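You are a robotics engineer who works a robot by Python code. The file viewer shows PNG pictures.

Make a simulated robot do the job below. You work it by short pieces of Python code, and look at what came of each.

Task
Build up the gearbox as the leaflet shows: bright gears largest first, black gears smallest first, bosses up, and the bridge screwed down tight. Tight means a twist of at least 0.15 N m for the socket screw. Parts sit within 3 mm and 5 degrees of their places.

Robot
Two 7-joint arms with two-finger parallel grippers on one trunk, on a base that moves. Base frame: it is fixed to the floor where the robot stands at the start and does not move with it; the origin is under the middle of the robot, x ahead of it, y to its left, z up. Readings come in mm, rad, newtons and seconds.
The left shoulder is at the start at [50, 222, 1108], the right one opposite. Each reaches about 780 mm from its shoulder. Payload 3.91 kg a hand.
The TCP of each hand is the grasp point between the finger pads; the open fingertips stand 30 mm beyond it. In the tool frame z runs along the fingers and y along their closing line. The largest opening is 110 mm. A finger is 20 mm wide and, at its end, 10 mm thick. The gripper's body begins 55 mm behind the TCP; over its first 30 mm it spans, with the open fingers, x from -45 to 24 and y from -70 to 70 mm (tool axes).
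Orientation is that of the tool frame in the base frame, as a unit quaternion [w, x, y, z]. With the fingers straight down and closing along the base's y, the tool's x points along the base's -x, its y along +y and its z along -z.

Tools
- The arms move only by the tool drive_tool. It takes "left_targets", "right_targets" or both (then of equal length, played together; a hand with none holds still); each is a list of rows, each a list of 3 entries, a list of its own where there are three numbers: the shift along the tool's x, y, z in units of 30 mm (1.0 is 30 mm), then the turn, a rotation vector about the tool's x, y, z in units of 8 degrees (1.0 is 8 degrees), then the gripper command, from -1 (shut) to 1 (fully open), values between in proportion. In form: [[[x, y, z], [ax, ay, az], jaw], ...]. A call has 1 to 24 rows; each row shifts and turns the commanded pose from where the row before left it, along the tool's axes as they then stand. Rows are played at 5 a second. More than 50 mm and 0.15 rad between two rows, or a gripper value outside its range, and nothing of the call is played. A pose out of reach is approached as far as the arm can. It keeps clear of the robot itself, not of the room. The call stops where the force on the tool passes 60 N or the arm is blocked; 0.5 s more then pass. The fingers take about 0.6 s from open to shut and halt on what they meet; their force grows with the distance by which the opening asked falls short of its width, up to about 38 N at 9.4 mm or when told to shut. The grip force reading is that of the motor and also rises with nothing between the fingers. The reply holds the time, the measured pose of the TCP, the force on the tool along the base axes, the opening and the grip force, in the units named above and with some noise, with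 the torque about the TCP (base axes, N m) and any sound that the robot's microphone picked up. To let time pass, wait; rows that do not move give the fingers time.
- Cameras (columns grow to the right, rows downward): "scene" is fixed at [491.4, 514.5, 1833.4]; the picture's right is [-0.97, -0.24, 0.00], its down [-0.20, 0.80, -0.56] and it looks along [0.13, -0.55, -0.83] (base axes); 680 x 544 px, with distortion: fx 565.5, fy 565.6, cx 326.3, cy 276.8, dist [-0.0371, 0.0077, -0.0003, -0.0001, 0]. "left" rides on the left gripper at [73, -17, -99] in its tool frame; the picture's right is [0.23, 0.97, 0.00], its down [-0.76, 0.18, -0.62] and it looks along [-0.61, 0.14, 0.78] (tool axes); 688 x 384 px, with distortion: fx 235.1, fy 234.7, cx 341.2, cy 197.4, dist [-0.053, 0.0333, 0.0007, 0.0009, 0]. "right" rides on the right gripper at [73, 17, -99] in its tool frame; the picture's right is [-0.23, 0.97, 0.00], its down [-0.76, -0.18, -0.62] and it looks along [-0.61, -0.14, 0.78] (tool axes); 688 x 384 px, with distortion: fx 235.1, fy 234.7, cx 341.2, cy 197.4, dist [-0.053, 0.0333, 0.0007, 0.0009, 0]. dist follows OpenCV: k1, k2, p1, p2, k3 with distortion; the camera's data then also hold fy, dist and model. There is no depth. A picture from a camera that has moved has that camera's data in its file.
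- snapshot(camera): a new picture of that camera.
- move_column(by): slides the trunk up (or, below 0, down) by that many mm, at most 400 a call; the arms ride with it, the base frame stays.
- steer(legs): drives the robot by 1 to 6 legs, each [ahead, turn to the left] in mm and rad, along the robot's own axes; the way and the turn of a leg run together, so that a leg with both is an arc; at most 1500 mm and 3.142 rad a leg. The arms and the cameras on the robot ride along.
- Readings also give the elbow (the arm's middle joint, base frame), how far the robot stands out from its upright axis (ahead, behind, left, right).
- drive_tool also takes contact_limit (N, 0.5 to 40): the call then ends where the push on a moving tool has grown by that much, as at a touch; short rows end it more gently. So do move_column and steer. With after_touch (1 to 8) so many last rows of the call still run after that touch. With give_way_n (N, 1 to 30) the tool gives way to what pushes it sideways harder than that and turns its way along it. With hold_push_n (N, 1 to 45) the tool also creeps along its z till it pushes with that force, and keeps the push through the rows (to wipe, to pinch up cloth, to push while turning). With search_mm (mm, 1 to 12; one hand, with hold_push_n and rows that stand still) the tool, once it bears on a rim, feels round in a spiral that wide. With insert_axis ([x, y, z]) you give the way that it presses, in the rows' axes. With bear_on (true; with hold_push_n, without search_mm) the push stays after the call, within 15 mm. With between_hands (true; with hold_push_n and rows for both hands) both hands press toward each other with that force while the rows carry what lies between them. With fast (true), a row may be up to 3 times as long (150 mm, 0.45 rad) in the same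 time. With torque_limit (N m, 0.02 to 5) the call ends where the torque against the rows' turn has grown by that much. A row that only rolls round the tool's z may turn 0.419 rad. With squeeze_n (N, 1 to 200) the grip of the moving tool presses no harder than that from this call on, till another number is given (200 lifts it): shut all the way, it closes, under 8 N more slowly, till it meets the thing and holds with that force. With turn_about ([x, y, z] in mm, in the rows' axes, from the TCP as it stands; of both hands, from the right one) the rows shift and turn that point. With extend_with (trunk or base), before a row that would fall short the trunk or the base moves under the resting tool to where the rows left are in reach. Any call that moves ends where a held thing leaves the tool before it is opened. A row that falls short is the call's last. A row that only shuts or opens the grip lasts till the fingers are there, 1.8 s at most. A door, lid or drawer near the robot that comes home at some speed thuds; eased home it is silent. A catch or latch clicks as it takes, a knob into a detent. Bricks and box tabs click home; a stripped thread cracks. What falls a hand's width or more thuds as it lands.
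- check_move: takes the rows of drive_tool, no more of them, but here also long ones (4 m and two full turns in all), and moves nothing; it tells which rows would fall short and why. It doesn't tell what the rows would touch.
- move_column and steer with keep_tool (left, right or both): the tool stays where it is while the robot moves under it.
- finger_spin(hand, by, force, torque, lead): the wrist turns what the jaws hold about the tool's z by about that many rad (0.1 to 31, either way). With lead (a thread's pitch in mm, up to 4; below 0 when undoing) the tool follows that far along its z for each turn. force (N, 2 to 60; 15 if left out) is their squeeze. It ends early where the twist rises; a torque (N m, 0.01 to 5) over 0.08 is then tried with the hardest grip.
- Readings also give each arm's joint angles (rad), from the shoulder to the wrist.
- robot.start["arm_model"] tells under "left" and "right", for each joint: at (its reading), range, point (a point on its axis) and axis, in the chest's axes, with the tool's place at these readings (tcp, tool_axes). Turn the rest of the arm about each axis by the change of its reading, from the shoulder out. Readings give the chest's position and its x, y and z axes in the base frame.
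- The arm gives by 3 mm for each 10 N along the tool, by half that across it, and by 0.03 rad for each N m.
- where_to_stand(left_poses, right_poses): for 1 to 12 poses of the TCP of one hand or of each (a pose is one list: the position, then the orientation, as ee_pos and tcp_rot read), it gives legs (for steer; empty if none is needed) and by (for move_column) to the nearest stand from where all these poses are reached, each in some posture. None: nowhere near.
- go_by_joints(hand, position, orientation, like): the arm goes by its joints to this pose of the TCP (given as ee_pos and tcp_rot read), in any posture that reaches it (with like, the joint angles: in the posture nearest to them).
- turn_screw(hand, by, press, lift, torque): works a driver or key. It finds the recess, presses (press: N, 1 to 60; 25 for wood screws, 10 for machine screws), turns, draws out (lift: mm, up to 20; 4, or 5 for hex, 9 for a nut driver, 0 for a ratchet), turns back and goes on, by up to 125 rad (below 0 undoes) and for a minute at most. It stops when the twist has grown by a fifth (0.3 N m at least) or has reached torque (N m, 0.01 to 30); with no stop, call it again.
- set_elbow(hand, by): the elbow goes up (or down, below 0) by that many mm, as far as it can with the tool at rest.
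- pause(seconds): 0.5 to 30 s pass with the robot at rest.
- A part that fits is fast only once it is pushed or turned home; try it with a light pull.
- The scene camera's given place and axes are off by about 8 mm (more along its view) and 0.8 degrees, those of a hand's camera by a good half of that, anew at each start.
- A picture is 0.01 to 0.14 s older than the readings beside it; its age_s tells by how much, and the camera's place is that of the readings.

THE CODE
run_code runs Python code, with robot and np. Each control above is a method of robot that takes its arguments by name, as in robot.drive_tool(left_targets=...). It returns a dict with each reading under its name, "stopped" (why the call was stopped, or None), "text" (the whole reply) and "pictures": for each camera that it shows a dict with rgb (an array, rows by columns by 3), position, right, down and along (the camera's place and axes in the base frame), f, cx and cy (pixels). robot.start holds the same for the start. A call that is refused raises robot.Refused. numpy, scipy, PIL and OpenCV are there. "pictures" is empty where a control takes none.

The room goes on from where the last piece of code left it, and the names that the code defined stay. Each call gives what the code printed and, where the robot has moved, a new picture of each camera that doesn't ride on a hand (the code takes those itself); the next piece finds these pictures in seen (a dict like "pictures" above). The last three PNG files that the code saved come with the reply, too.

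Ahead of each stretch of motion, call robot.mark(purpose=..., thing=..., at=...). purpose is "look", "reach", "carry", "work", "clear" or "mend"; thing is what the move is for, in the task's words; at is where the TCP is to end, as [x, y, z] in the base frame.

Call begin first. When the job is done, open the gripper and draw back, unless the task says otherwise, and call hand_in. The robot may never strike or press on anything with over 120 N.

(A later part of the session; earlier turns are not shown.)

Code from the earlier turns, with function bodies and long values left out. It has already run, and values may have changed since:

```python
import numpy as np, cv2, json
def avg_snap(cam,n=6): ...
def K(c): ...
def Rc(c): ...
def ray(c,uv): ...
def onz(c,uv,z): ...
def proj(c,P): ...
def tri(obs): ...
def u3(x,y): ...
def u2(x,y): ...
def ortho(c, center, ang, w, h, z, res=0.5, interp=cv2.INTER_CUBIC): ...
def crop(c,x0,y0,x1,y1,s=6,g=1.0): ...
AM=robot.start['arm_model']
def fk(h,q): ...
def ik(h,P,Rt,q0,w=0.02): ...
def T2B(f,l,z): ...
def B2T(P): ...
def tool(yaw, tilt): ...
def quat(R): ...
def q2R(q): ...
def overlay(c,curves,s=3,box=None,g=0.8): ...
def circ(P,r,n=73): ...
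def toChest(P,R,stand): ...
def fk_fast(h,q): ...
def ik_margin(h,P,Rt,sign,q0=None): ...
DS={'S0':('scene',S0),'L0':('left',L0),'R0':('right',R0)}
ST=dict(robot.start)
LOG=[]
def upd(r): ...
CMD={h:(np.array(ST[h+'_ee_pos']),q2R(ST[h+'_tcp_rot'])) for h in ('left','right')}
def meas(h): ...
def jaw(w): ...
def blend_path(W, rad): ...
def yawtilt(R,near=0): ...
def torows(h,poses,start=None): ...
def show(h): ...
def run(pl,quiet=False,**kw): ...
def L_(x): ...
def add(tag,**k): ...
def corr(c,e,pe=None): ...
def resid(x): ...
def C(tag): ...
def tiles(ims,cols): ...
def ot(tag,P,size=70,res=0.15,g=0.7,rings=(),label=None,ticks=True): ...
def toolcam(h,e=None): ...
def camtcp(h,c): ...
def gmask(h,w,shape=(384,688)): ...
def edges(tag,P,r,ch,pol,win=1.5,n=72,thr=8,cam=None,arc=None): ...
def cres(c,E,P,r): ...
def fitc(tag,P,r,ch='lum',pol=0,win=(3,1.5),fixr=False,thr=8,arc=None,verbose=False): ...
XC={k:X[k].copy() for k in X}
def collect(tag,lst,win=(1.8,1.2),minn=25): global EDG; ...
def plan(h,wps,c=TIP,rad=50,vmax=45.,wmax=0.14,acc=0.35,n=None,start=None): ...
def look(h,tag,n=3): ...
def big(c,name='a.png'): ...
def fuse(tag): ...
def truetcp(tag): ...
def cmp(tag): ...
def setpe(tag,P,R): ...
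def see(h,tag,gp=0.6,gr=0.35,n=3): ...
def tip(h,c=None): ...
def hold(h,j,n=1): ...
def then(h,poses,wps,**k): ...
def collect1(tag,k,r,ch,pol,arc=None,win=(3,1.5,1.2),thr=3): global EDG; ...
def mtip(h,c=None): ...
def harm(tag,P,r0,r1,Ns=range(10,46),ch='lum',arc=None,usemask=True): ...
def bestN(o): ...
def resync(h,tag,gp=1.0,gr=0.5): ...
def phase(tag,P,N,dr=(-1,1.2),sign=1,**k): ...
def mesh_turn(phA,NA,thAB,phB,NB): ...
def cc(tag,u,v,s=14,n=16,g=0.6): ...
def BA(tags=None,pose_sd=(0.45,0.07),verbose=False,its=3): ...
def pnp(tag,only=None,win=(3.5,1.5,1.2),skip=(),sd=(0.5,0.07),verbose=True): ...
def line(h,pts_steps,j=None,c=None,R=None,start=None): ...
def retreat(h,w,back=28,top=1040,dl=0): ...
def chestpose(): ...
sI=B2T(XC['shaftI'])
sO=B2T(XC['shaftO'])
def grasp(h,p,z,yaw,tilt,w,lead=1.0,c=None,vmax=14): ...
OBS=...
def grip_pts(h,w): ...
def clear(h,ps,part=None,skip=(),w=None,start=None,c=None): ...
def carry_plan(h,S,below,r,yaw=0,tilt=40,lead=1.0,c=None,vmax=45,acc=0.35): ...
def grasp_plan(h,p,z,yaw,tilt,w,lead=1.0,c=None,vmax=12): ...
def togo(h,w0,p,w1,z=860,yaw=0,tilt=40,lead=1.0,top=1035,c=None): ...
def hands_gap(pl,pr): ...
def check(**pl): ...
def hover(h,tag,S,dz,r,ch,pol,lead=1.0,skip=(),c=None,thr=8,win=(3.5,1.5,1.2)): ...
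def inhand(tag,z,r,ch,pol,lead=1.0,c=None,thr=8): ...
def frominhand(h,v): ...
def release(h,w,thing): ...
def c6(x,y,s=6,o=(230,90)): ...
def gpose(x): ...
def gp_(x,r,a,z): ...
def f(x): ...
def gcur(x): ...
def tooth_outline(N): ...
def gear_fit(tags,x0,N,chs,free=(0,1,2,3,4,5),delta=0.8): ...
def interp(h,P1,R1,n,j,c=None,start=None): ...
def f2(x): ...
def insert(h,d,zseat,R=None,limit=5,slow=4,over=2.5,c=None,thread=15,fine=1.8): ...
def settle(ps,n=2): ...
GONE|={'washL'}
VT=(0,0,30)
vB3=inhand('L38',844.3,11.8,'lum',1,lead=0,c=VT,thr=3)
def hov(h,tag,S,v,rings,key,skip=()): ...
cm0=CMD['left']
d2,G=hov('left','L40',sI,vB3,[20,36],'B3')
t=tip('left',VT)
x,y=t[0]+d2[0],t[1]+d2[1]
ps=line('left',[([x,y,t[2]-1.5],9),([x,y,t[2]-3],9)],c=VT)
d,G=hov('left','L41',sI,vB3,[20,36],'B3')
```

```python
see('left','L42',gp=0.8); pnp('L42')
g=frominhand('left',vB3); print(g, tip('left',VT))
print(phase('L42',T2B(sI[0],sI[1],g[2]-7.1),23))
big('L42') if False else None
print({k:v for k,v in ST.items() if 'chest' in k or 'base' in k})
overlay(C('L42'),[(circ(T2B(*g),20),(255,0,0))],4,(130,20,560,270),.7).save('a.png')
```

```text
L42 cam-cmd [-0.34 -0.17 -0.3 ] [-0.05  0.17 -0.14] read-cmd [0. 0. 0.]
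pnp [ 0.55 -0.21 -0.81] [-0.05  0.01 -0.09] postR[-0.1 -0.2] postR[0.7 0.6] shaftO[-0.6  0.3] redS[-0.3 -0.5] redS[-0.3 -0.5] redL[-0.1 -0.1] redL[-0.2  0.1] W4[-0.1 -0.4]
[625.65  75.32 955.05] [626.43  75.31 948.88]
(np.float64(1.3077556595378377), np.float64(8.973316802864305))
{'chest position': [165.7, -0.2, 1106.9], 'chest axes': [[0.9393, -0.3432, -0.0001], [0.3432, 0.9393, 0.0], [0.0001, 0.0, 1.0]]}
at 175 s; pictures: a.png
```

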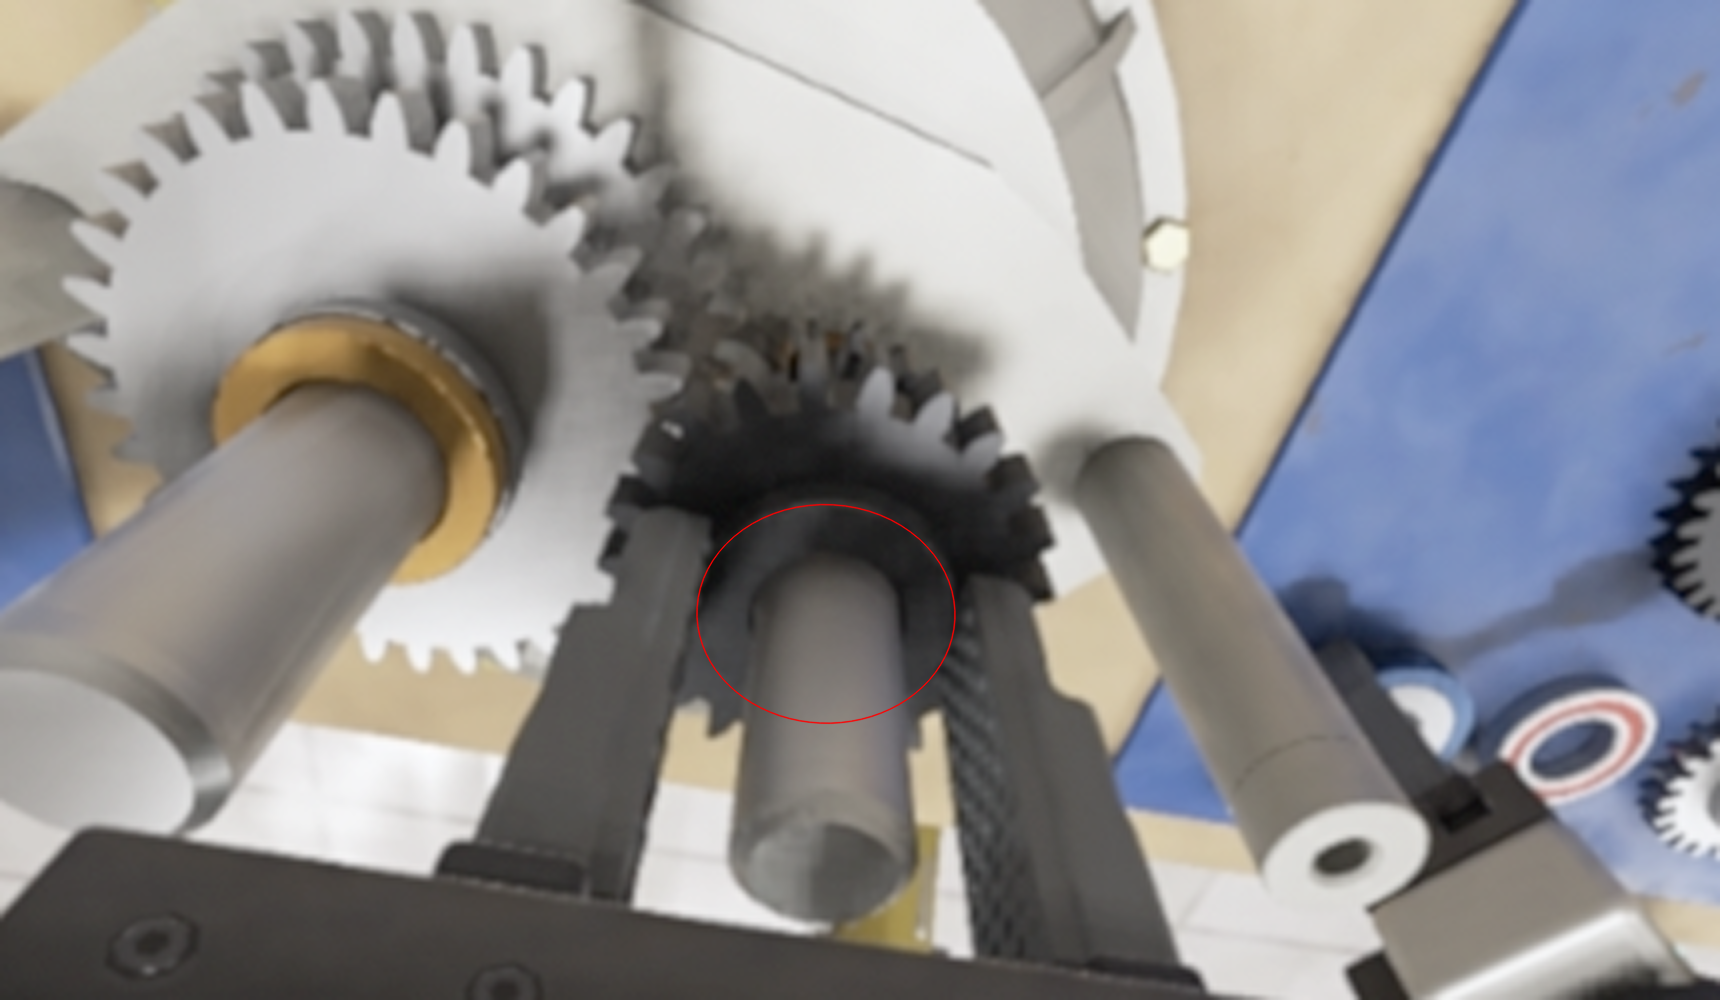

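```python
GONE.add('B3') if isinstance(GONE,set) else GONE.append('B3')
OBS['B3']=[626.1,75.2,37.5,956]
XT={k:B2T(v) for k,v in XC.items()}
def rm(h,p,z,yaw,tilt,stand):
    R=tool(yaw,tilt); P=T2B(p[0],p[1],z)-R@np.array(VT,float)
    Pc,Rc=toChest(P,R,stand); q0=np.array(ST[h+'_joint angles'])
    q,e,m=ik_margin(h,Pc,Rc,1 if q0[5]>0 else -1,q0); return '%.2f/%.2f%s'%(m,q[3],'' if e<0.5 else '!%d'%e)
print(ST['left_joint angles'],ST['right_joint angles'],AM['left']['range'],AM['right']['range'])
items=[('left','W3',XT['W3'],838,0),('left','W3y20',XT['W3'],838,20),('left','sO',sO,1030,0),('left','sO',sO,948,0),('left','sI',sI,1030,0),('right','sI',sI,1035,0),('right','sO',sO,1035,0),('right','sO',sO,960,0),('right','sleeveA',XT['sleeveA'],826,0),('right','B4',XT['B4'],838,0),('right','W4',XT['W4'],838,-30),('right','redL',XT['redL'],826,-30),('right','redS',XT['redS'],826,0),('right','scr1',XT['scr1'],848,0),('right','scr2',XT['scr2'],848,0),('left','bridge',(847,116),840,0),('right','bridge',(847,116),840,0),('left','bridge90',(847,116),840,90),('left','bridge-90',(847,116),840,-90),('right','bridge90',(847,116),840,90),('right','bridge-90',(847,116),840,-90),('right','postR',(627,2.3),1015,0),('right','postL',(624,239),1015,0),('left','postL',(624,239),1015,0)]
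for h,n,p,z,y in items:
    print(h,n,z,y,[rm(h,p,z,y,0,(f,57,1108)) for f in (156,206,256,296)])
```

```text
[1.833, 0.243, -1.735, 1.419, -1.306, 1.511, 1.15] [1.51, 0.873, -1.712, 1.984, -1.682, 1.417, 1.644] [[-1.15192, 2.96706], [-0.40143, 2.56563], [-2.56563, 2.56563], [0.03491, 2.51327], [-2.86234, 2.86234], [-2.00713, 2.00713], [-3.00197, 3.00197]] [[-1.15192, 2.96706], [-0.40143, 2.56563], [-2.56563, 2.56563], [0.03491, 2.51327], [-2.86234, 2.86234], [-2.00713, 2.00713], [-3.00197, 3.00197]]
left W3 838 0 ['0.10/0.14!45', '0.10/0.14!12', '0.60/0.75', '0.62/1.07']
left W3y20 838 20 ['0.10/0.14!45', '0.10/0.14!12', '0.60/0.75', '0.62/1.07']
left sO 1030 0 ['0.50/1.48', '0.53/1.71', '0.55/1.91', '0.46/2.05']
left sO 948 0 ['0.59/1.58', '0.60/1.80', '0.50/2.01', '0.36/2.16']
left sI 1030 0 ['0.48/1.31', '0.52/1.55', '0.57/1.75', '0.60/1.90']
right sI 1035 0 ['0.42/1.20', '0.45/1.45', '0.50/1.65', '0.51/1.79']
right sO 1035 0 ['0.20/0.88', '0.29/1.18', '0.34/1.40', '0.36/1.54']
right sO 960 0 ['0.25/1.02', '0.32/1.29', '0.35/1.50', '0.36/1.64']
right sleeveA 826 0 ['0.10/0.14!16', '0.58/0.74', '0.64/1.16', '0.62/1.41']
right B4 838 0 ['0.64/1.48', '0.64/1.73', '0.56/1.95', '0.39/2.12']
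right W4 838 -30 ['0.61/1.86', '0.45/2.06', '0.27/2.25', '0.13/2.38']
right redL 826 -30 ['0.56/1.95', '0.36/2.15', '0.17/2.34', '0.03/2.49']
right redS 826 0 ['0.62/0.88', '0.65/1.26', '0.66/1.55', '0.66/1.74']
right scr1 848 0 ['0.10/0.14!50', '0.10/0.14!13', '0.55/0.79', '0.58/1.13']
right scr2 848 0 ['0.10/0.14!51', '0.10/0.14!15', '0.57/0.75', '0.59/1.10']
left bridge 840 0 ['0.10/0.14!55', '0.10/0.14!20', '0.43/0.66', '0.58/1.03']
right bridge 840 0 ['0.06/0.14!84', '0.02/0.14!50', '0.00/0.16!17', '0.14/0.52']
left bridge90 840 90 ['0.10/0.14!55', '0.10/0.14!20', '0.43/0.66', '0.58/1.03']
left bridge-90 840 -90 ['0.10/0.14!55', '0.10/0.14!20', '0.43/0.66', '0.58/1.03']
right bridge90 840 90 ['0.06/0.14!84', '0.03/0.14!50', '0.00/0.15!17', '0.15/0.52']
right bridge-90 840 -90 ['0.06/0.14!84', '0.03/0.14!50', '0.00/0.15!17', '0.14/0.51']
right postR 1015 0 ['0.47/1.42', '0.53/1.65', '0.50/1.85', '0.52/2.00']
right postL 1015 0 ['0.00/0.67!22', '0.00/0.81!5', '0.04/1.03', '0.06/1.19']
left postL 1015 0 ['0.48/1.59', '0.49/1.82', '0.49/2.02', '0.34/2.17']
at 175 s; pictures: none, as the robot has not moved
```

```python
vbR=inhand('R26',838.3,21.7,'r',-1,lead=0,c=VT); print(vbR)
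print(mesh_turn(1.0,23,90,5.8,29))
print([ (k,v) for k,v in ST.items() if 'ahead' in k or 'stand' in k or 'out' in k])
print(LOG[-1]['text'])
t=tip('left',VT); w=XT['W3']
psL=plan('left',[[t[0],t[1],1035,0,0,jaw(56)],[t[0]+20,330,1035,4,0,jaw(68)],[w[0]-95,w[1],900,6.6,0,jaw(68)]],VT,rad=[22,70])
clear('left',psL,c=VT)
u=tip('right',VT)
psR=plan('right',[[u[0],u[1],u[2]+70,-30,0,-1],[u[0]-15,u[1]+10,990,-15,0,-1]],VT,rad=30,n=len(psL))
print(check(left=psL,right=psR), rm('left',w,900,6.6,0,(251,57,1108)))
```

```text
in hand [-0.02 -0.26 12.64] [21.94 66.    0.1 ]
[ 0.11  0.24 17.36]
5.820689655172389
[('stands out', [571.0, 293.0, 338.0, 500.0]), ("left joints allow a turn about the tool's z of", [4.189, -1.92]), ("right joints allow a turn about the tool's z of", [1.396, -4.538]), ('right hand out of reach, approached as far as the arm can', 'row 1')]
time_s: 175.4
left_ee_pos: [614.1, -143.0, 979.8]
left_tcp_rot: [0.001, 0.985, -0.172, 0.001]
left_contact_force: [0.2, -0.6, -2.7]
left_mean force: [-1.03, 0.49, 2.05]
left_torque: [0.01, -0.01, 0.0]
left_gripper_width: 39.7
left_grip_force: 30.2
left_joint angles: [1.833, 0.243, -1.735, 1.419, -1.306, 1.511, 1.15]
left_elbow: [573.6, 142.3, 1178.0]
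right_ee_pos: [472.7, -314.3, 855.0]
right_tcp_rot: [0.001, 0.907, -0.422, 0.0]
right_contact_force: [0.5, 0.3, -0.3]
right_mean force: [0.76, -0.5, -0.17]
right_torque: [-0.01, -0.03, 0.01]
right_gripper_width: 55.8
right_grip_force: 23.3
right_joint angles: [1.51, 0.873, -1.712, 1.984, -1.682, 1.417, 1.644]
right_elbow: [260.7, -499.6, 1092.2]
left joints allow a turn about the tool's z of: [4.189, -1.92]
trunk travel left (down, up): [-350.0, 133.0]
robot x, y, heading: [169.2, 1.3, -0.353]
stands out: [571.0, 293.0, 338.0, 500.0]
chest position: [165.7, -0.2, 1106.9]
chest axes: [[0.9393, -0.3432, -0.0001], [0.3432, 0.9393, 0.0], [0.0001, 0.0, 1.0]]
stopped in row 17 (left hand): the force on the tool changed by as much as was asked; the commanded pose now lies on the row's line, as far along as the tool got
left 16 rows; clearance [('B3', -4.0, 0), ('shaftI', 15.9, 2), ('postR', 19.8, 1), ('shaftO', 19.9, 2)]
every row is in reach
True 0.50/0.73
at 175 s; pictures: scene
```

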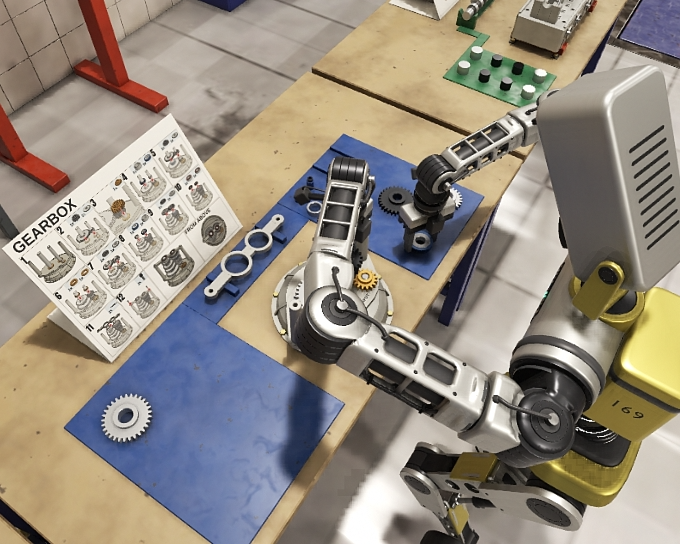

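```python
release('left',56,'third black gear')
t=tip('left',VT); w=XT['W3']
psL=plan('left',[[t[0],t[1],1035,0,0,jaw(56)],[t[0]+20,330,1035,4,0,jaw(68)],[w[0]-95,w[1],900,6.6,0,jaw(68)]],VT,rad=[22,70])
psR=plan('right',[[u[0],u[1],u[2]+70,-30,0,-1],[u[0]-15,u[1]+10,990,-15,0,-1]],VT,rad=30,n=len(psL))
robot.mark(purpose='reach',thing='third bright gear',at=L_(T2B(w[0],w[1],868)))
r=run({'left':psL,'right':psR},squeeze_n=30)
GONE.add('blueR') if isinstance(GONE,set) else GONE.append('blueR')
print(ST['stands out'],ST['robot x, y, heading'])
```

```text
STOPPED: stopped in row 9 (right hand): the held thing left the tool; the commanded pose is now the measured one
left t 178.1 tcpT [ 638.64  237.34 1065.  ] yt [2.62 0.28] err [0. 0. 0.] [0. 0. 0.] F [ 0.63  0.02 -0.2 ] w 67.8 g 0.1 q [ 1.98  0.63 -1.69  1.48 -1.25  1.72  0.9 ]
right t 178.1 tcpT [ 552.03 -133.44  923.1 ] yt [-29.03   0.31] err [0. 0. 0.] [0. 0. 0.] F [-0.14  0.38  0.5 ] w 12.7 g 0.1 q [ 1.62  0.89 -1.61  2.02 -1.54  1.55  1.63]
[582.0, 293.0, 449.0, 500.0] [169.2, 1.2, -0.353]
at 178 s; pictures: scene
```

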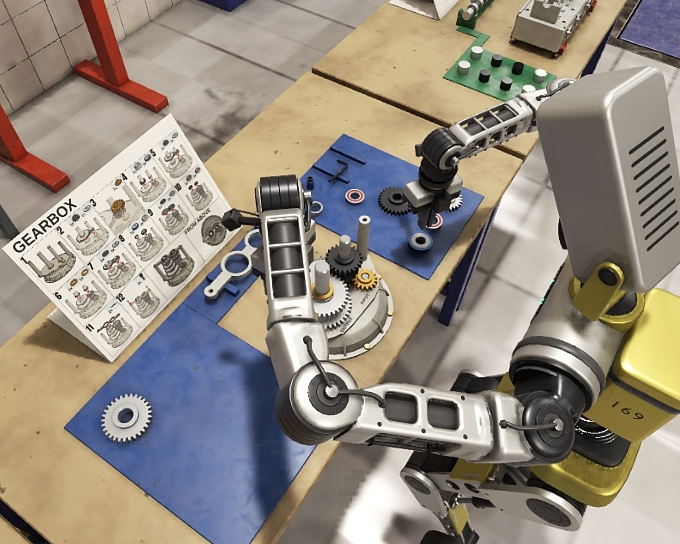

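```python
print(LOG[-1]['text'])
for l in LOG[-14:]:
    print(l['time_s'],l.get('right_gripper_width'),l.get('right_grip_force'),l.get('right_ee_pos'),l.get('left_gripper_width'),l.get('left_grip_force'),l.get('stopped'))
see('right','R27'); 
big(DS['R27'][1],'a.png'); big(DS['R26'][1],'b.png')
```

```text
time_s: 178.1
left_ee_pos: [681.3, 4.6, 1065.0]
left_tcp_rot: [0.003, 0.988, -0.151, 0.002]
left_contact_force: [0.6, -0.2, -0.2]
left_torque: [0.04, -0.01, 0.0]
left_gripper_width: 67.8
left_grip_force: 0.1
left_joint angles: [1.981, 0.634, -1.689, 1.482, -1.253, 1.721, 0.899]
left_elbow: [561.6, 262.9, 1204.6]
right_ee_pos: [473.1, -314.2, 923.1]
right_tcp_rot: [0.0, 0.91, -0.415, 0.003]
right_contact_force: [0.0, 0.4, 0.5]
right_torque: [0.01, -0.02, -0.03]
right_gripper_width: 12.7
right_grip_force: 0.1
right_joint angles: [1.625, 0.888, -1.613, 2.018, -1.545, 1.555, 1.632]
right_elbow: [251.9, -502.2, 1119.8]
left joints allow a turn about the tool's z of: [3.84, -2.094]
right joints allow a turn about the tool's z of: [1.396, -4.538]
trunk travel left (down, up): [-350.0, 133.0]
robot x, y, heading: [169.2, 1.2, -0.353]
stands out: [582.0, 293.0, 449.0, 500.0]
chest position: [166.2, 0.0, 1108.2]
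chest axes: [[0.9393, -0.3432, 0.0002], [0.3432, 0.9393, -0.0007], [0.0001, 0.0007, 1.0]]
stopped in row 9 (right hand): the held thing left the tool; the commanded pose is now the measured one
139.1 36.2 22.2 [661.0, -324.6, 854.2] 42.0 22.0 None
142.4 36.2 22.2 [614.8, -142.9, 1047.5] 42.0 22.5 None
148.3 36.2 22.5 [614.6, -142.5, 958.3] 42.0 22.5 stopped in row 18 (right hand): the force on the tool changed by as much as was asked; the commanded pose now lies on the row's line, as far along as the tool got
148.8 52.0 0.1 [614.6, -142.6, 958.2] 42.0 22.2 None
152.2 69.3 0.0 [472.8, -315.3, 884.6] 42.0 22.7 None
157.9 69.3 0.0 [472.8, -315.2, 884.7] 42.0 22.4 None
158.6 69.3 0.0 [472.8, -315.3, 884.6] 58.1 0.0 None
162.3 55.8 23.1 [472.8, -314.5, 855.0] 56.8 0.0 None
164.8 55.8 23.0 [472.7, -314.3, 855.0] 39.7 29.8 None
169.1 55.8 22.7 [472.8, -314.4, 855.0] 39.7 30.3 None
170.0 55.8 22.9 [472.8, -314.4, 855.0] 39.7 29.9 None
175.4 55.8 23.3 [472.7, -314.3, 855.0] 39.7 30.2 stopped in row 17 (left hand): the force on the tool changed by as much as was asked; the commanded pose now lies on the row's line, as far along as the tool got
176.0 55.8 23.3 [472.7, -314.3, 855.0] 55.8 0.0 None
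178.1 12.7 0.1 [473.1, -314.2, 923.1] 67.8 0.1 stopped in row 9 (right hand): the held thing left the tool; the commanded pose is now the measured one
R27 cam-cmd [-0.6  -0.13  1.54] [0.08 0.02 0.12] read-cmd [0. 0. 0.]
at 178 s; pictures: a.png, b.png
```

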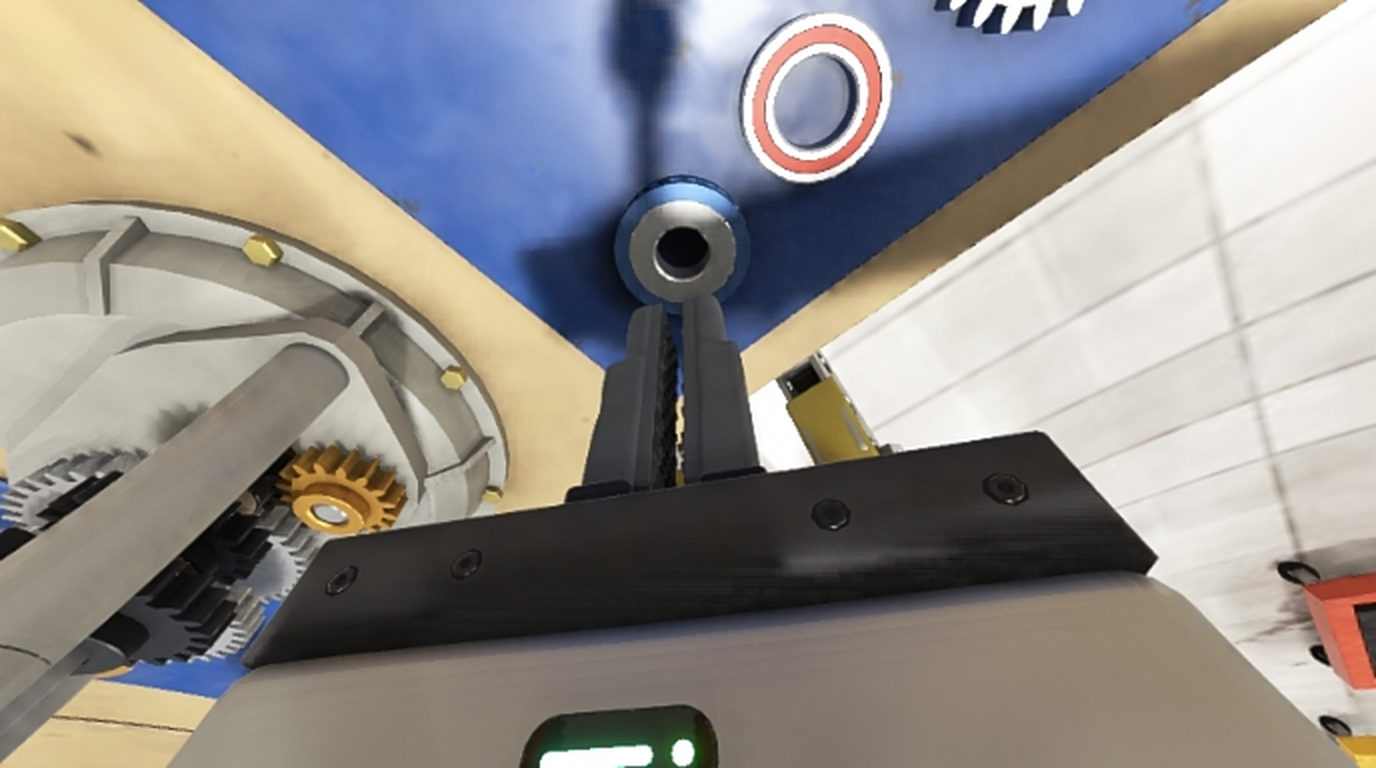

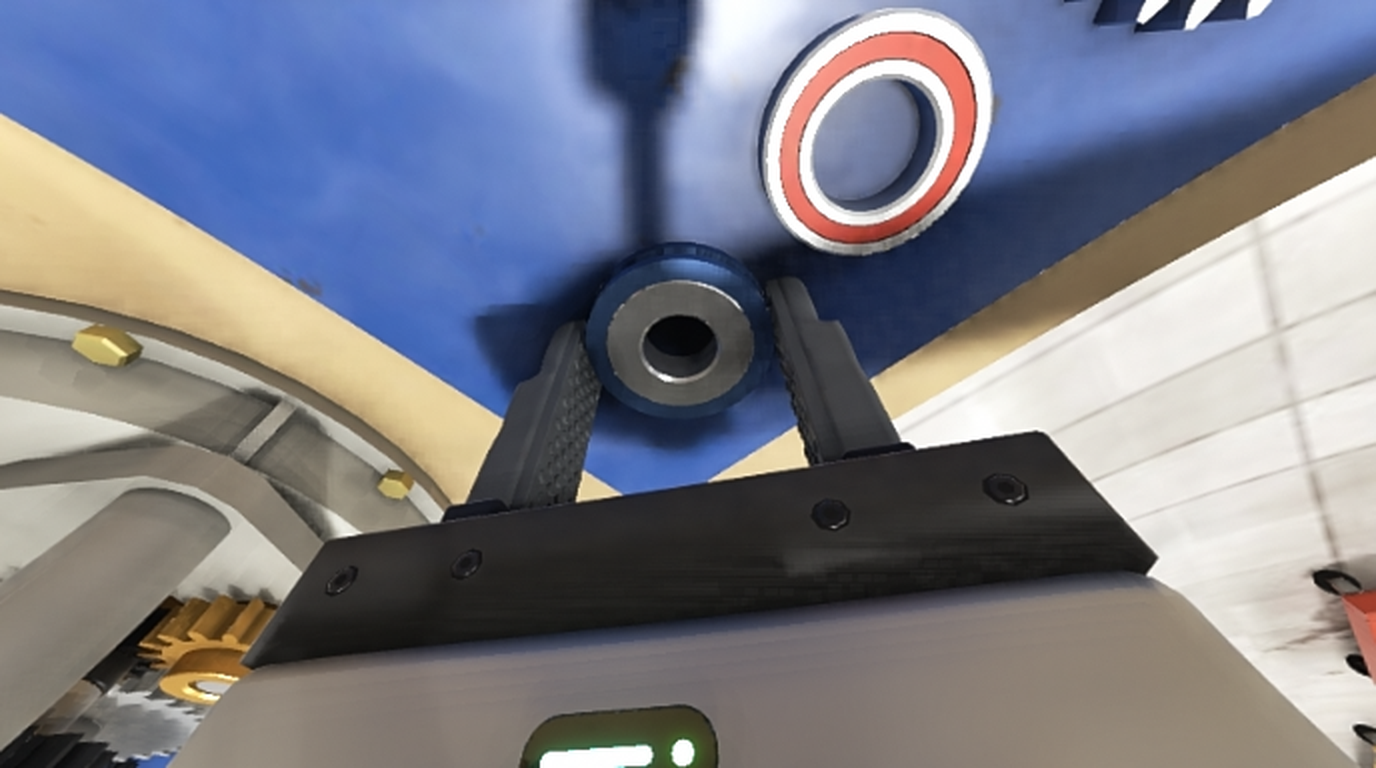

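```python
pnp('R27')
for tg in ['R26','R27']:
    f=fitc(tg,np.r_[XC['blueR'][:2],838.3],21.7,'r',-1,win=(4,2,1.2)); print(tg,B2T(f[0]),f[1:])
print(B2T(XC['blueR']))
look('left','L43'); fuse('L43')
ims=[]
for tg,s in (('R26',6),('R27',8),('L43',12),('L39',12)):
    uv=proj(C(tg),XC['blueR']); w=int(330/s); x,y=int(uv[0]),int(uv[1]); print(tg,uv)
    if 0<x<688 and 0<y<384: ims.append(crop(DS[tg][1],max(x-w,0),max(y-w,0),min(x+w,688),min(y+w,384),s,0.7))
tiles(ims,2).save('a.png')
for l in LOG:
    if l.get('stopped') and 'left the tool' in l['stopped']: print(l['time_s'],l['stopped'],l['right_ee_pos'],l['right_gripper_width'],l['left_gripper_width'])
```

```text
pnp [-0.77  1.05  0.18] [ 0.09  0.02 -0.01] redL[-0. -0.] redL[ 0.1 -0.1]
R26 [ 551.93 -134.12  838.3 ] (np.float64(21.93517213394173), 66, np.float64(0.10684305976527482))
R27 [ 552.16 -134.21  838.3 ] (np.float64(21.811401951150884), 59, np.float64(0.1998540118945729))
[ 551.86 -133.22  838.4 ]
L43 cam-cmd [-0.33  0.79  0.89] [0.06 0.14 0.06] read-cmd [0. 0. 0.]
R26 [338.62 174.98]
R27 [340.3 128. ]
L43 [519.58 200.62]
L39 [454.01 171.27]
132.6 stopped in row 8 (right hand): the held thing left the tool; the commanded pose is now the measured one [645.0, -316.2, 1051.0] 0.0 41.7
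178.1 stopped in row 9 (right hand): the held thing left the tool; the commanded pose is now the measured one [473.1, -314.2, 923.1] 12.7 67.8
at 178 s; pictures: a.png
```

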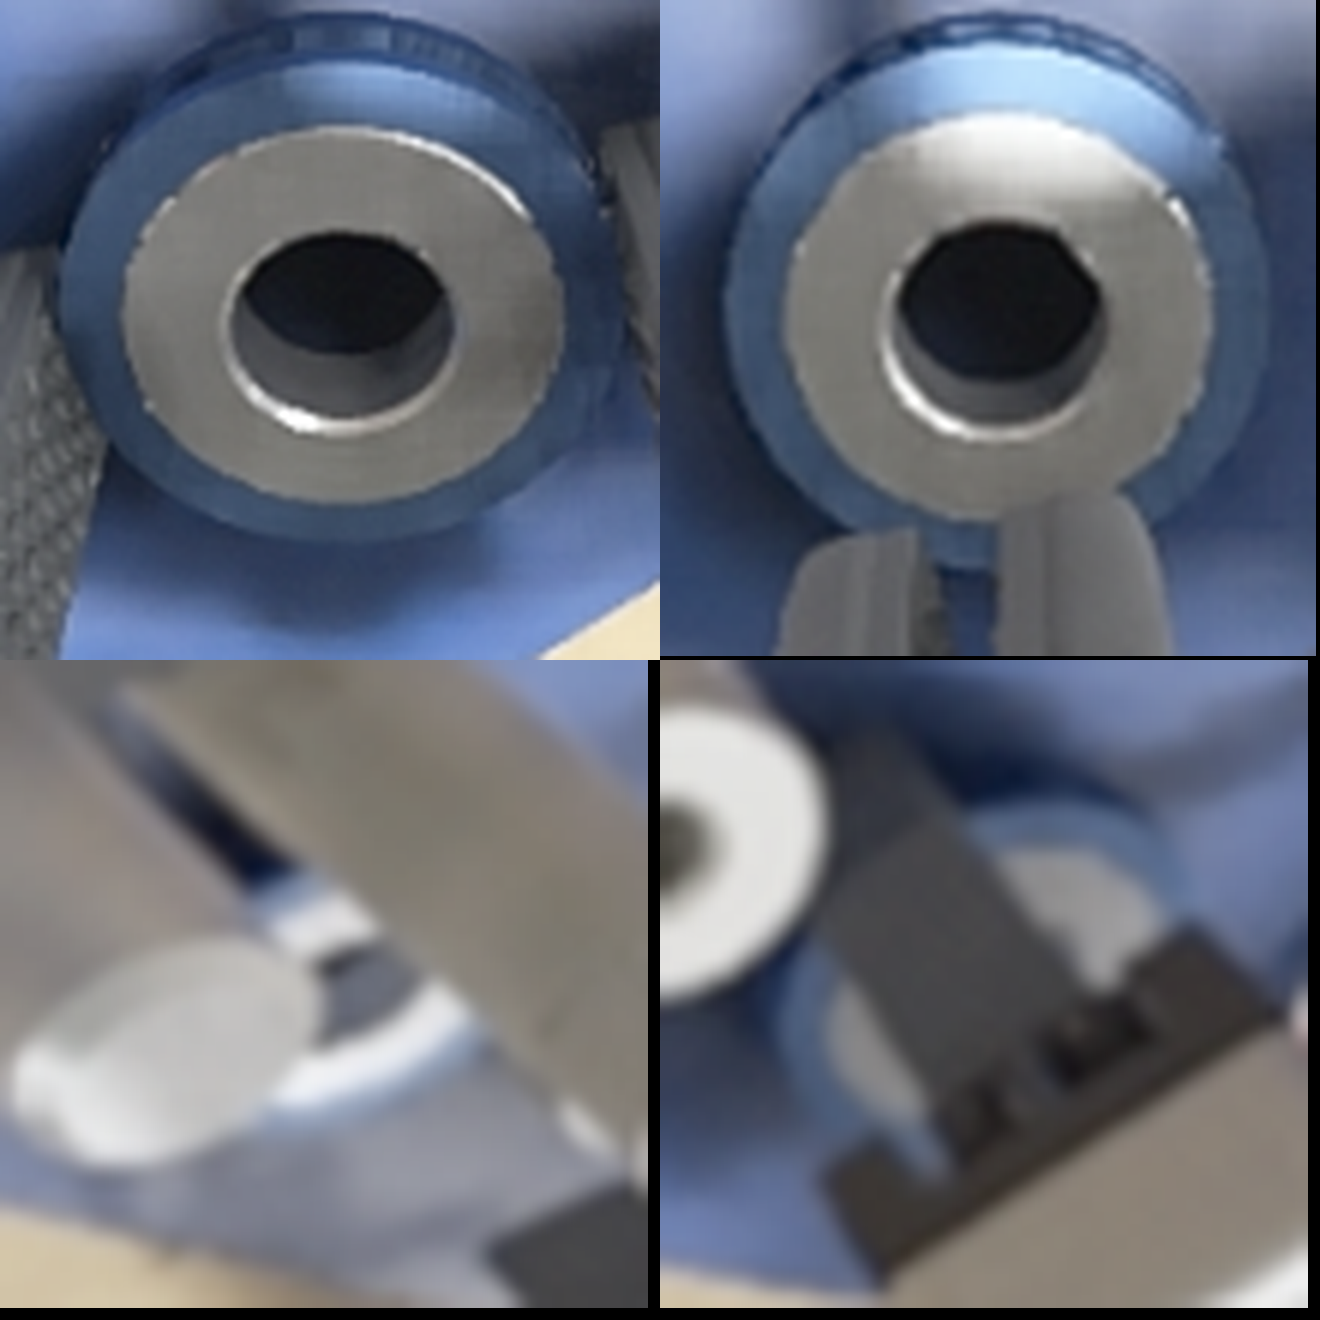

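```python
pb=B2T(fitc('R27',np.r_[XC['blueR'][:2],838.3],21.7,'r',-1,win=(4,2,1.2))[0])
robot.mark(purpose='mend',thing='small blue collar',at=L_(T2B(pb[0],pb[1],855.2)))
t=tip('left',VT); w=XT['W3']
psL=plan('left',[[t[0]+12,330,1035,4,0,jaw(68)],[w[0]-95,w[1],900,6.6,0,jaw(68)]],VT,rad=[70])
clear('left',psL,c=VT)
u=tip('right',VT)
psR=hold('right',jaw(70),1)+plan('right',[[pb[0],pb[1],850,-30,0,jaw(70)],[pb[0],pb[1],825.3,-30,0,jaw(70)]],VT,rad=10,vmax=12,n=max(9,len(psL)-1))
print(len(psL),len(psR))
r=run({'left':psL,'right':psR})
see('right','R28'); pnp('R28'); print(tip('right',VT))
f=fitc('R28',np.r_[XC['blueR'][:2],838.3],21.7,'r',-1,win=(4,2,1.2)); print(B2T(f[0]),f[1:])
big(DS['R28'][1])
```

```text
left 10 rows; clearance [('shaftO', 29.6, 0), ('postL', 36.7, 2), ('B3', 83.4, 0), ('W2', 98.2, 3)]
10 10
left t 180.6 tcpT [704.66 537.21 931.3 ] yt [ 6.33 -0.15] err [-0.03 -0.36  1.3 ] [ 0.31  0.19 -0.27] F [-0.79  0.14 -0.7 ] w 67.8 g 0.0 q [ 1.67  0.83 -1.75  0.73 -1.45  1.55  0.  ]
right t 180.6 tcpT [ 551.37 -134.85  855.2 ] yt [-29.9   -0.01] err [-0.79 -0.65 -0.1 ] [-0.22  0.13  0.1 ] F [0.09 0.35 0.3 ] w 69.8 g 0.0 q [ 1.49  0.88 -1.68  1.98 -1.69  1.44  1.64]
R28 cam-cmd [-0.44 -1.55  1.52] [-0.2   0.21  0.04] read-cmd [-0.79 -0.65 -0.1 ]
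pnp [ 0.41  0.08 -0.16] [-0.04  0.05  0.02] redL[-0.1  0. ] redL[0. 0.]
[ 552.08 -134.97  825.55]
[ 552.09 -133.91  838.3 ] (np.float64(21.954973455747535), 72, np.float64(0.19551954358373208))
at 181 s; pictures: scene, a.png
```

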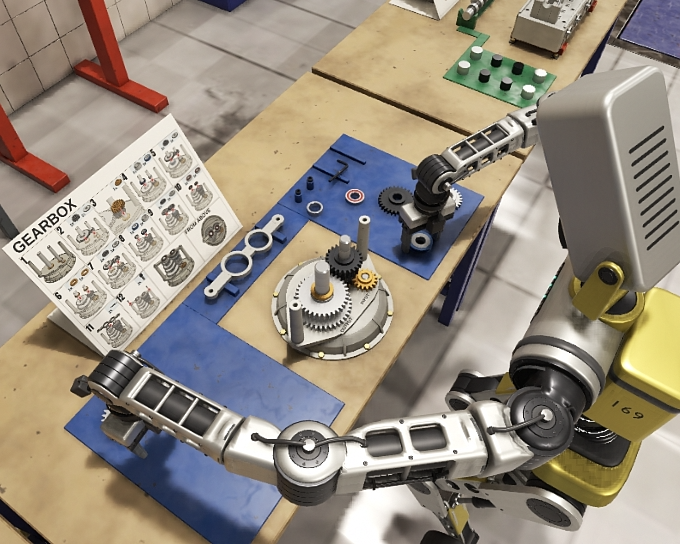

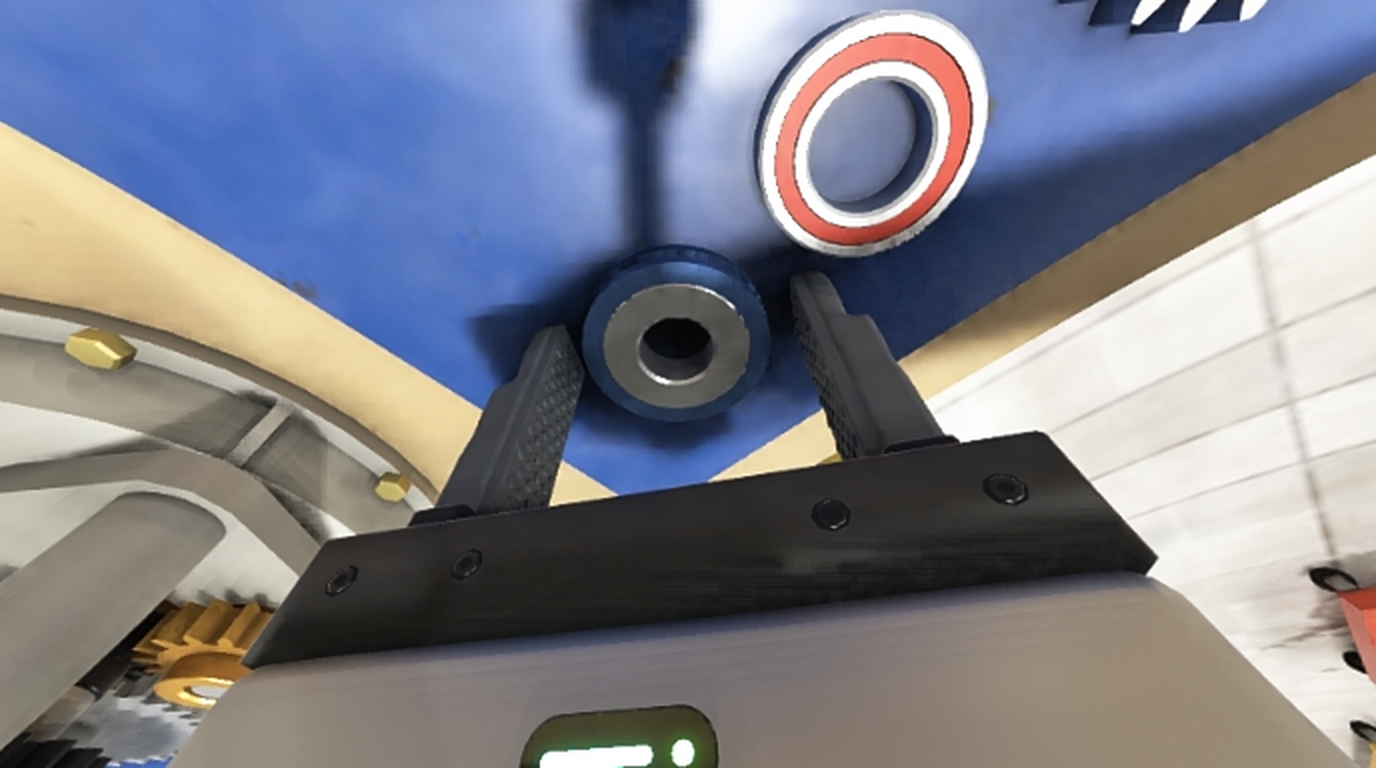

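```python
r=run({'right':hold('right',-1.,1)},squeeze_n=30)
see('right','R29'); pnp('R29')
vbR=inhand('R29',838.3,21.7,'r',-1,lead=0,c=VT); print(vbR, tip('right',VT))
```

```text
right t 181.5 tcpT [ 551.53 -134.69  855.3 ] yt [-29.9   -0.01] err [-0.6   0.22 -0.25] [-0.09  0.04  0.05] F [0.06 0.13 0.5 ] w 55.5 g 29.6 q [ 1.49  0.88 -1.68  1.98 -1.69  1.44  1.64]
R29 cam-cmd [-0.24 -0.68  1.38] [-0.07  0.12 -0.02] read-cmd [-0.6   0.22 -0.25]
pnp [ 0.43  0.29 -0.24] [-0.01  0.    0.  ] redL[-0.1  0. ] redL[0. 0.]
in hand [-0.57  0.26 12.66] [21.98 65.    0.2 ]
[-0.63  0.1  17.34] [ 552.24 -134.86  825.64]
at 182 s; pictures: scene
```

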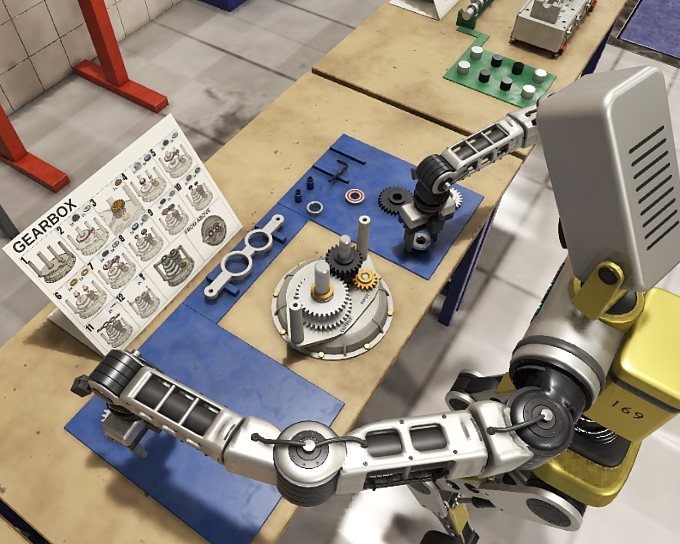

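```python
u=tip('right',VT)
robot.mark(purpose='carry',thing='small blue collar',at=L_(T2B(sI[0],sI[1],987)))
psR=plan('right',[[u[0],u[1],885,-30,0,-1]],VT,vmax=20)
r=run({'right':psR})
if not r['stopped']:
    see('right','R30'); pnp('R30')
    g=frominhand('right',vbR); f=fitc('R30',T2B(*g),21.7,'r',-1,win=(3,1.5,1.2)); print(g,B2T(f[0]),f[1:])
    big(DS['R30'][1])
```

```text
right t 183.1 tcpT [ 550.78 -134.96  914.4 ] yt [-29.9   -0.01] err [-1.46 -0.1  -0.6 ] [-0.22  0.13  0.1 ] F [-0.52 -0.62 -2.2 ] w 55.5 g 29.8 q [ 1.56  0.89 -1.6   2.01 -1.59  1.54  1.64]
R30 cam-cmd [-2.5  -1.49 -1.5 ] [-0.14  0.13  0.07] read-cmd [-1.46 -0.1  -0.6 ]
pnp [ 0.03 -0.11 -0.28] [-0.05  0.04  0.03] redL[-0.1  0. ] redL[0. 0.]
[ 550.39 -135.41  896.71] [ 550.4  -135.38  896.71] (np.float64(21.97402978920158), 65, np.float64(0.11365125336461109))
at 183 s; pictures: scene, a.png
```

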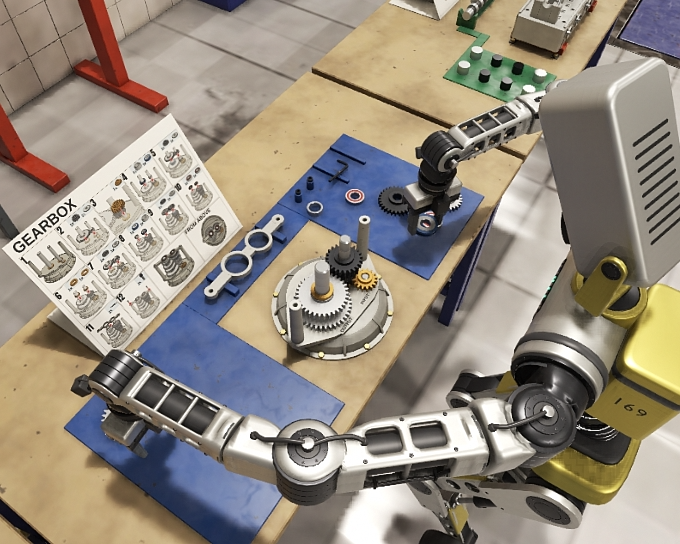

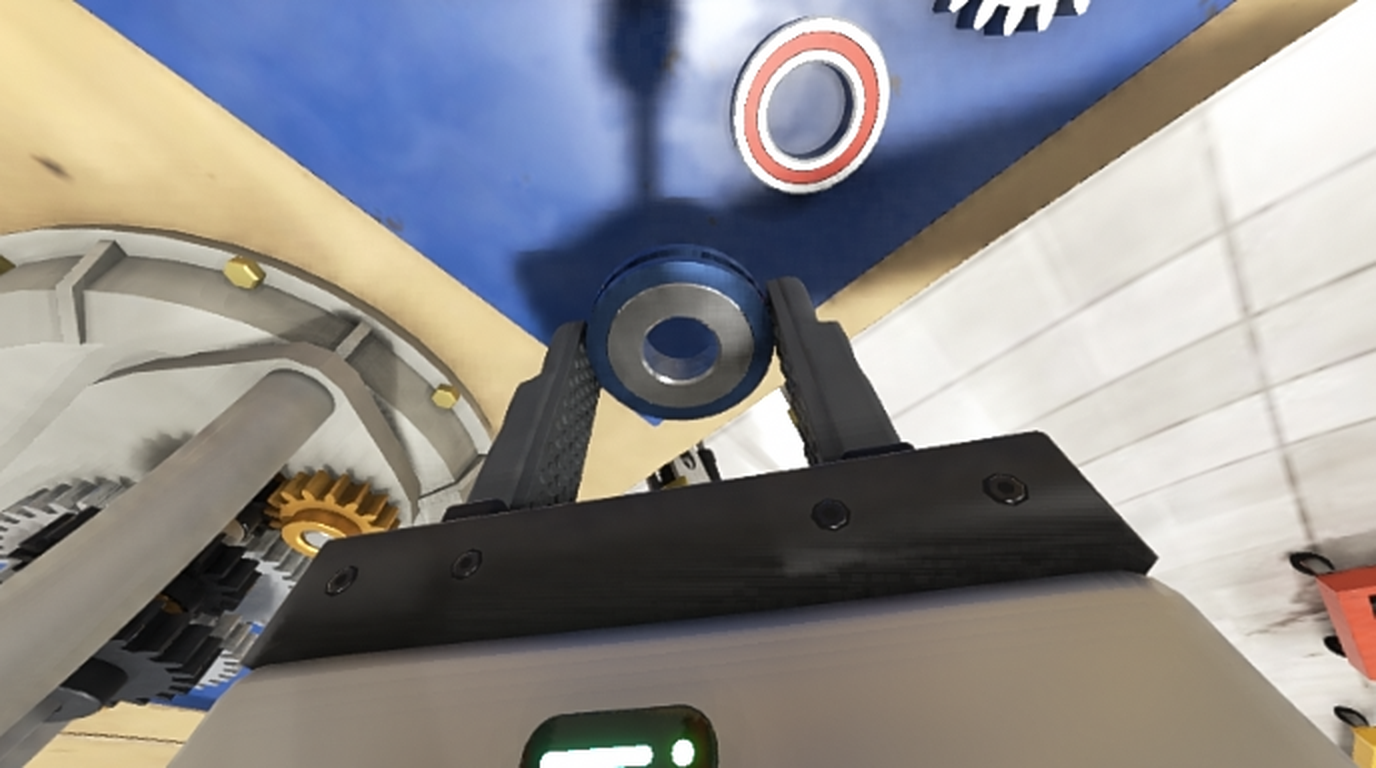

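```python
look('scene','S6',2); c=C('S6')
def bp(c,uv,z):
    from scipy.optimize import least_squares
    s=least_squares(lambda x:proj(c,np.r_[x,z])-np.array(uv,float),[500,0]); return B2T(np.r_[s.x,z])
for uv in [(443,322),(490,222),(430,520),(465,385),(410,465)]:
    print(uv,[np.round(bp(c,uv,z)) for z in (0,200,400,600)])
crop(DS['S6'][1],340,150,680,544,3,0.7).save('a.png')
```

```text
(443, 322) [array([ 515., -494.,    0.]), array([ 490., -369.,  200.]), array([ 465., -245.,  400.]), array([ 440., -120.,  600.])]
(490, 222) [array([  576., -1049.,     0.]), array([ 544., -864.,  200.]), array([ 512., -679.,  400.]), array([ 481., -494.,  600.])]
(430, 520) [array([221., 156.,   0.]), array([228., 210., 200.]), array([235., 264., 400.]), array([242., 318., 600.])]
(465, 385) [array([ 332., -309.,    0.]), array([ 327., -204.,  200.]), array([ 322., -100.,  400.]), array([317.,   5., 600.])]
(410, 465) [array([355.,  44.,   0.]), array([348., 110., 200.]), array([340., 176., 400.]), array([332., 242., 600.])]
at 183 s; pictures: a.png
```

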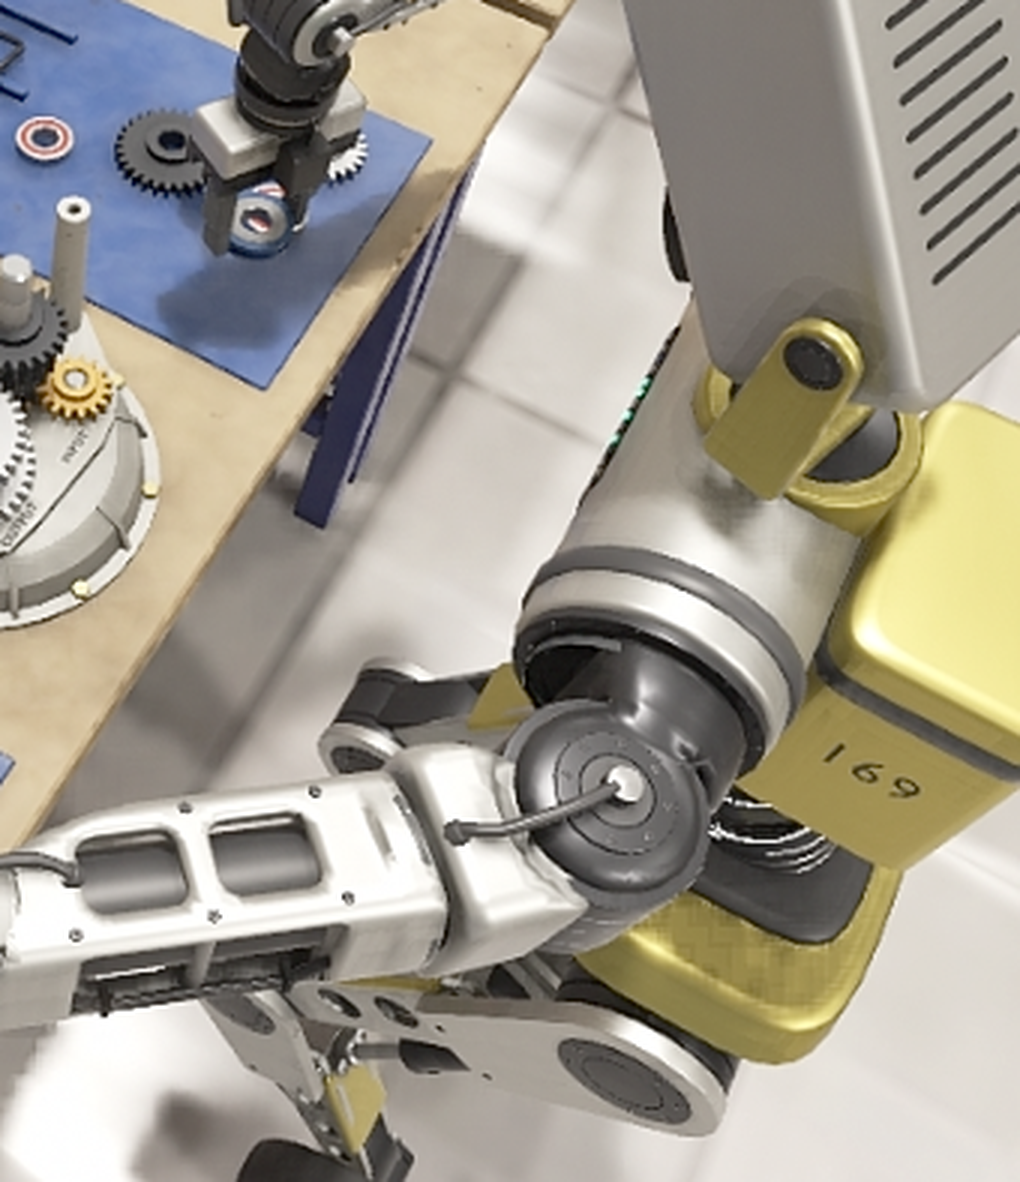

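```python
w=XT['W3']
robot.mark(purpose='reach',thing='third bright gear',at=L_(T2B(w[0],w[1],868)))
r=upd(robot.steer(legs=[[95,0]])); print(r['text'])
for h in ('left','right'): CMD[h]=meas(h)
print(tip('left',VT),tip('right',VT),B2T(np.r_[ST['robot x, y, heading'][:2],0]))
see('left','L44'); see('right','R31')
big(DS['L44'][1],'a.png'); big(DS['R31'][1],'b.png')
```

```text
time_s: 184.5
left_ee_pos: [932.0, 230.3, 931.7]
left_tcp_rot: [-0.004, 0.993, -0.118, -0.002]
left_contact_force: [0.4, 0.8, 0.3]
left_torque: [-0.05, -0.03, -0.01]
left_gripper_width: 67.8
left_grip_force: 0.0
left_joint angles: [1.651, 0.834, -1.749, 0.737, -1.454, 1.532, 0.005]
left_elbow: [649.1, 281.4, 1130.5]
right_ee_pos: [559.0, -347.8, 913.8]
right_tcp_rot: [-0.003, 0.907, -0.422, -0.001]
right_contact_force: [-0.5, 0.1, -2.0]
right_torque: [0.04, 0.02, -0.03]
right_gripper_width: 55.5
right_grip_force: 29.7
right_joint angles: [1.555, 0.895, -1.599, 2.009, -1.592, 1.536, 1.635]
right_elbow: [340.2, -532.3, 1112.8]
trunk travel left (down, up): [-359.0, 124.0]
robot x, y, heading: [250.5, -30.9, -0.352]
stands out: [647.0, 293.0, 539.0, 502.0]
chest position: [253.1, -32.2, 1117.3]
chest axes: [[0.9393, -0.3432, -0.0005], [0.3432, 0.9393, 0.0], [0.0005, -0.0002, 1.0]]
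[796.85 535.38 901.7 ] [ 644.2  -135.45  883.8 ] [245.96  56.64   0.  ]
L44 cam-cmd [-0.06  2.86 -0.22] [-0.05 -0.06 -0.1 ] read-cmd [0. 0. 0.]
R31 cam-cmd [-0.42 -1.39  0.29] [-0.12 -0.   -0.02] read-cmd [0. 0. 0.]
at 184 s; pictures: scene, a.png, b.png
```

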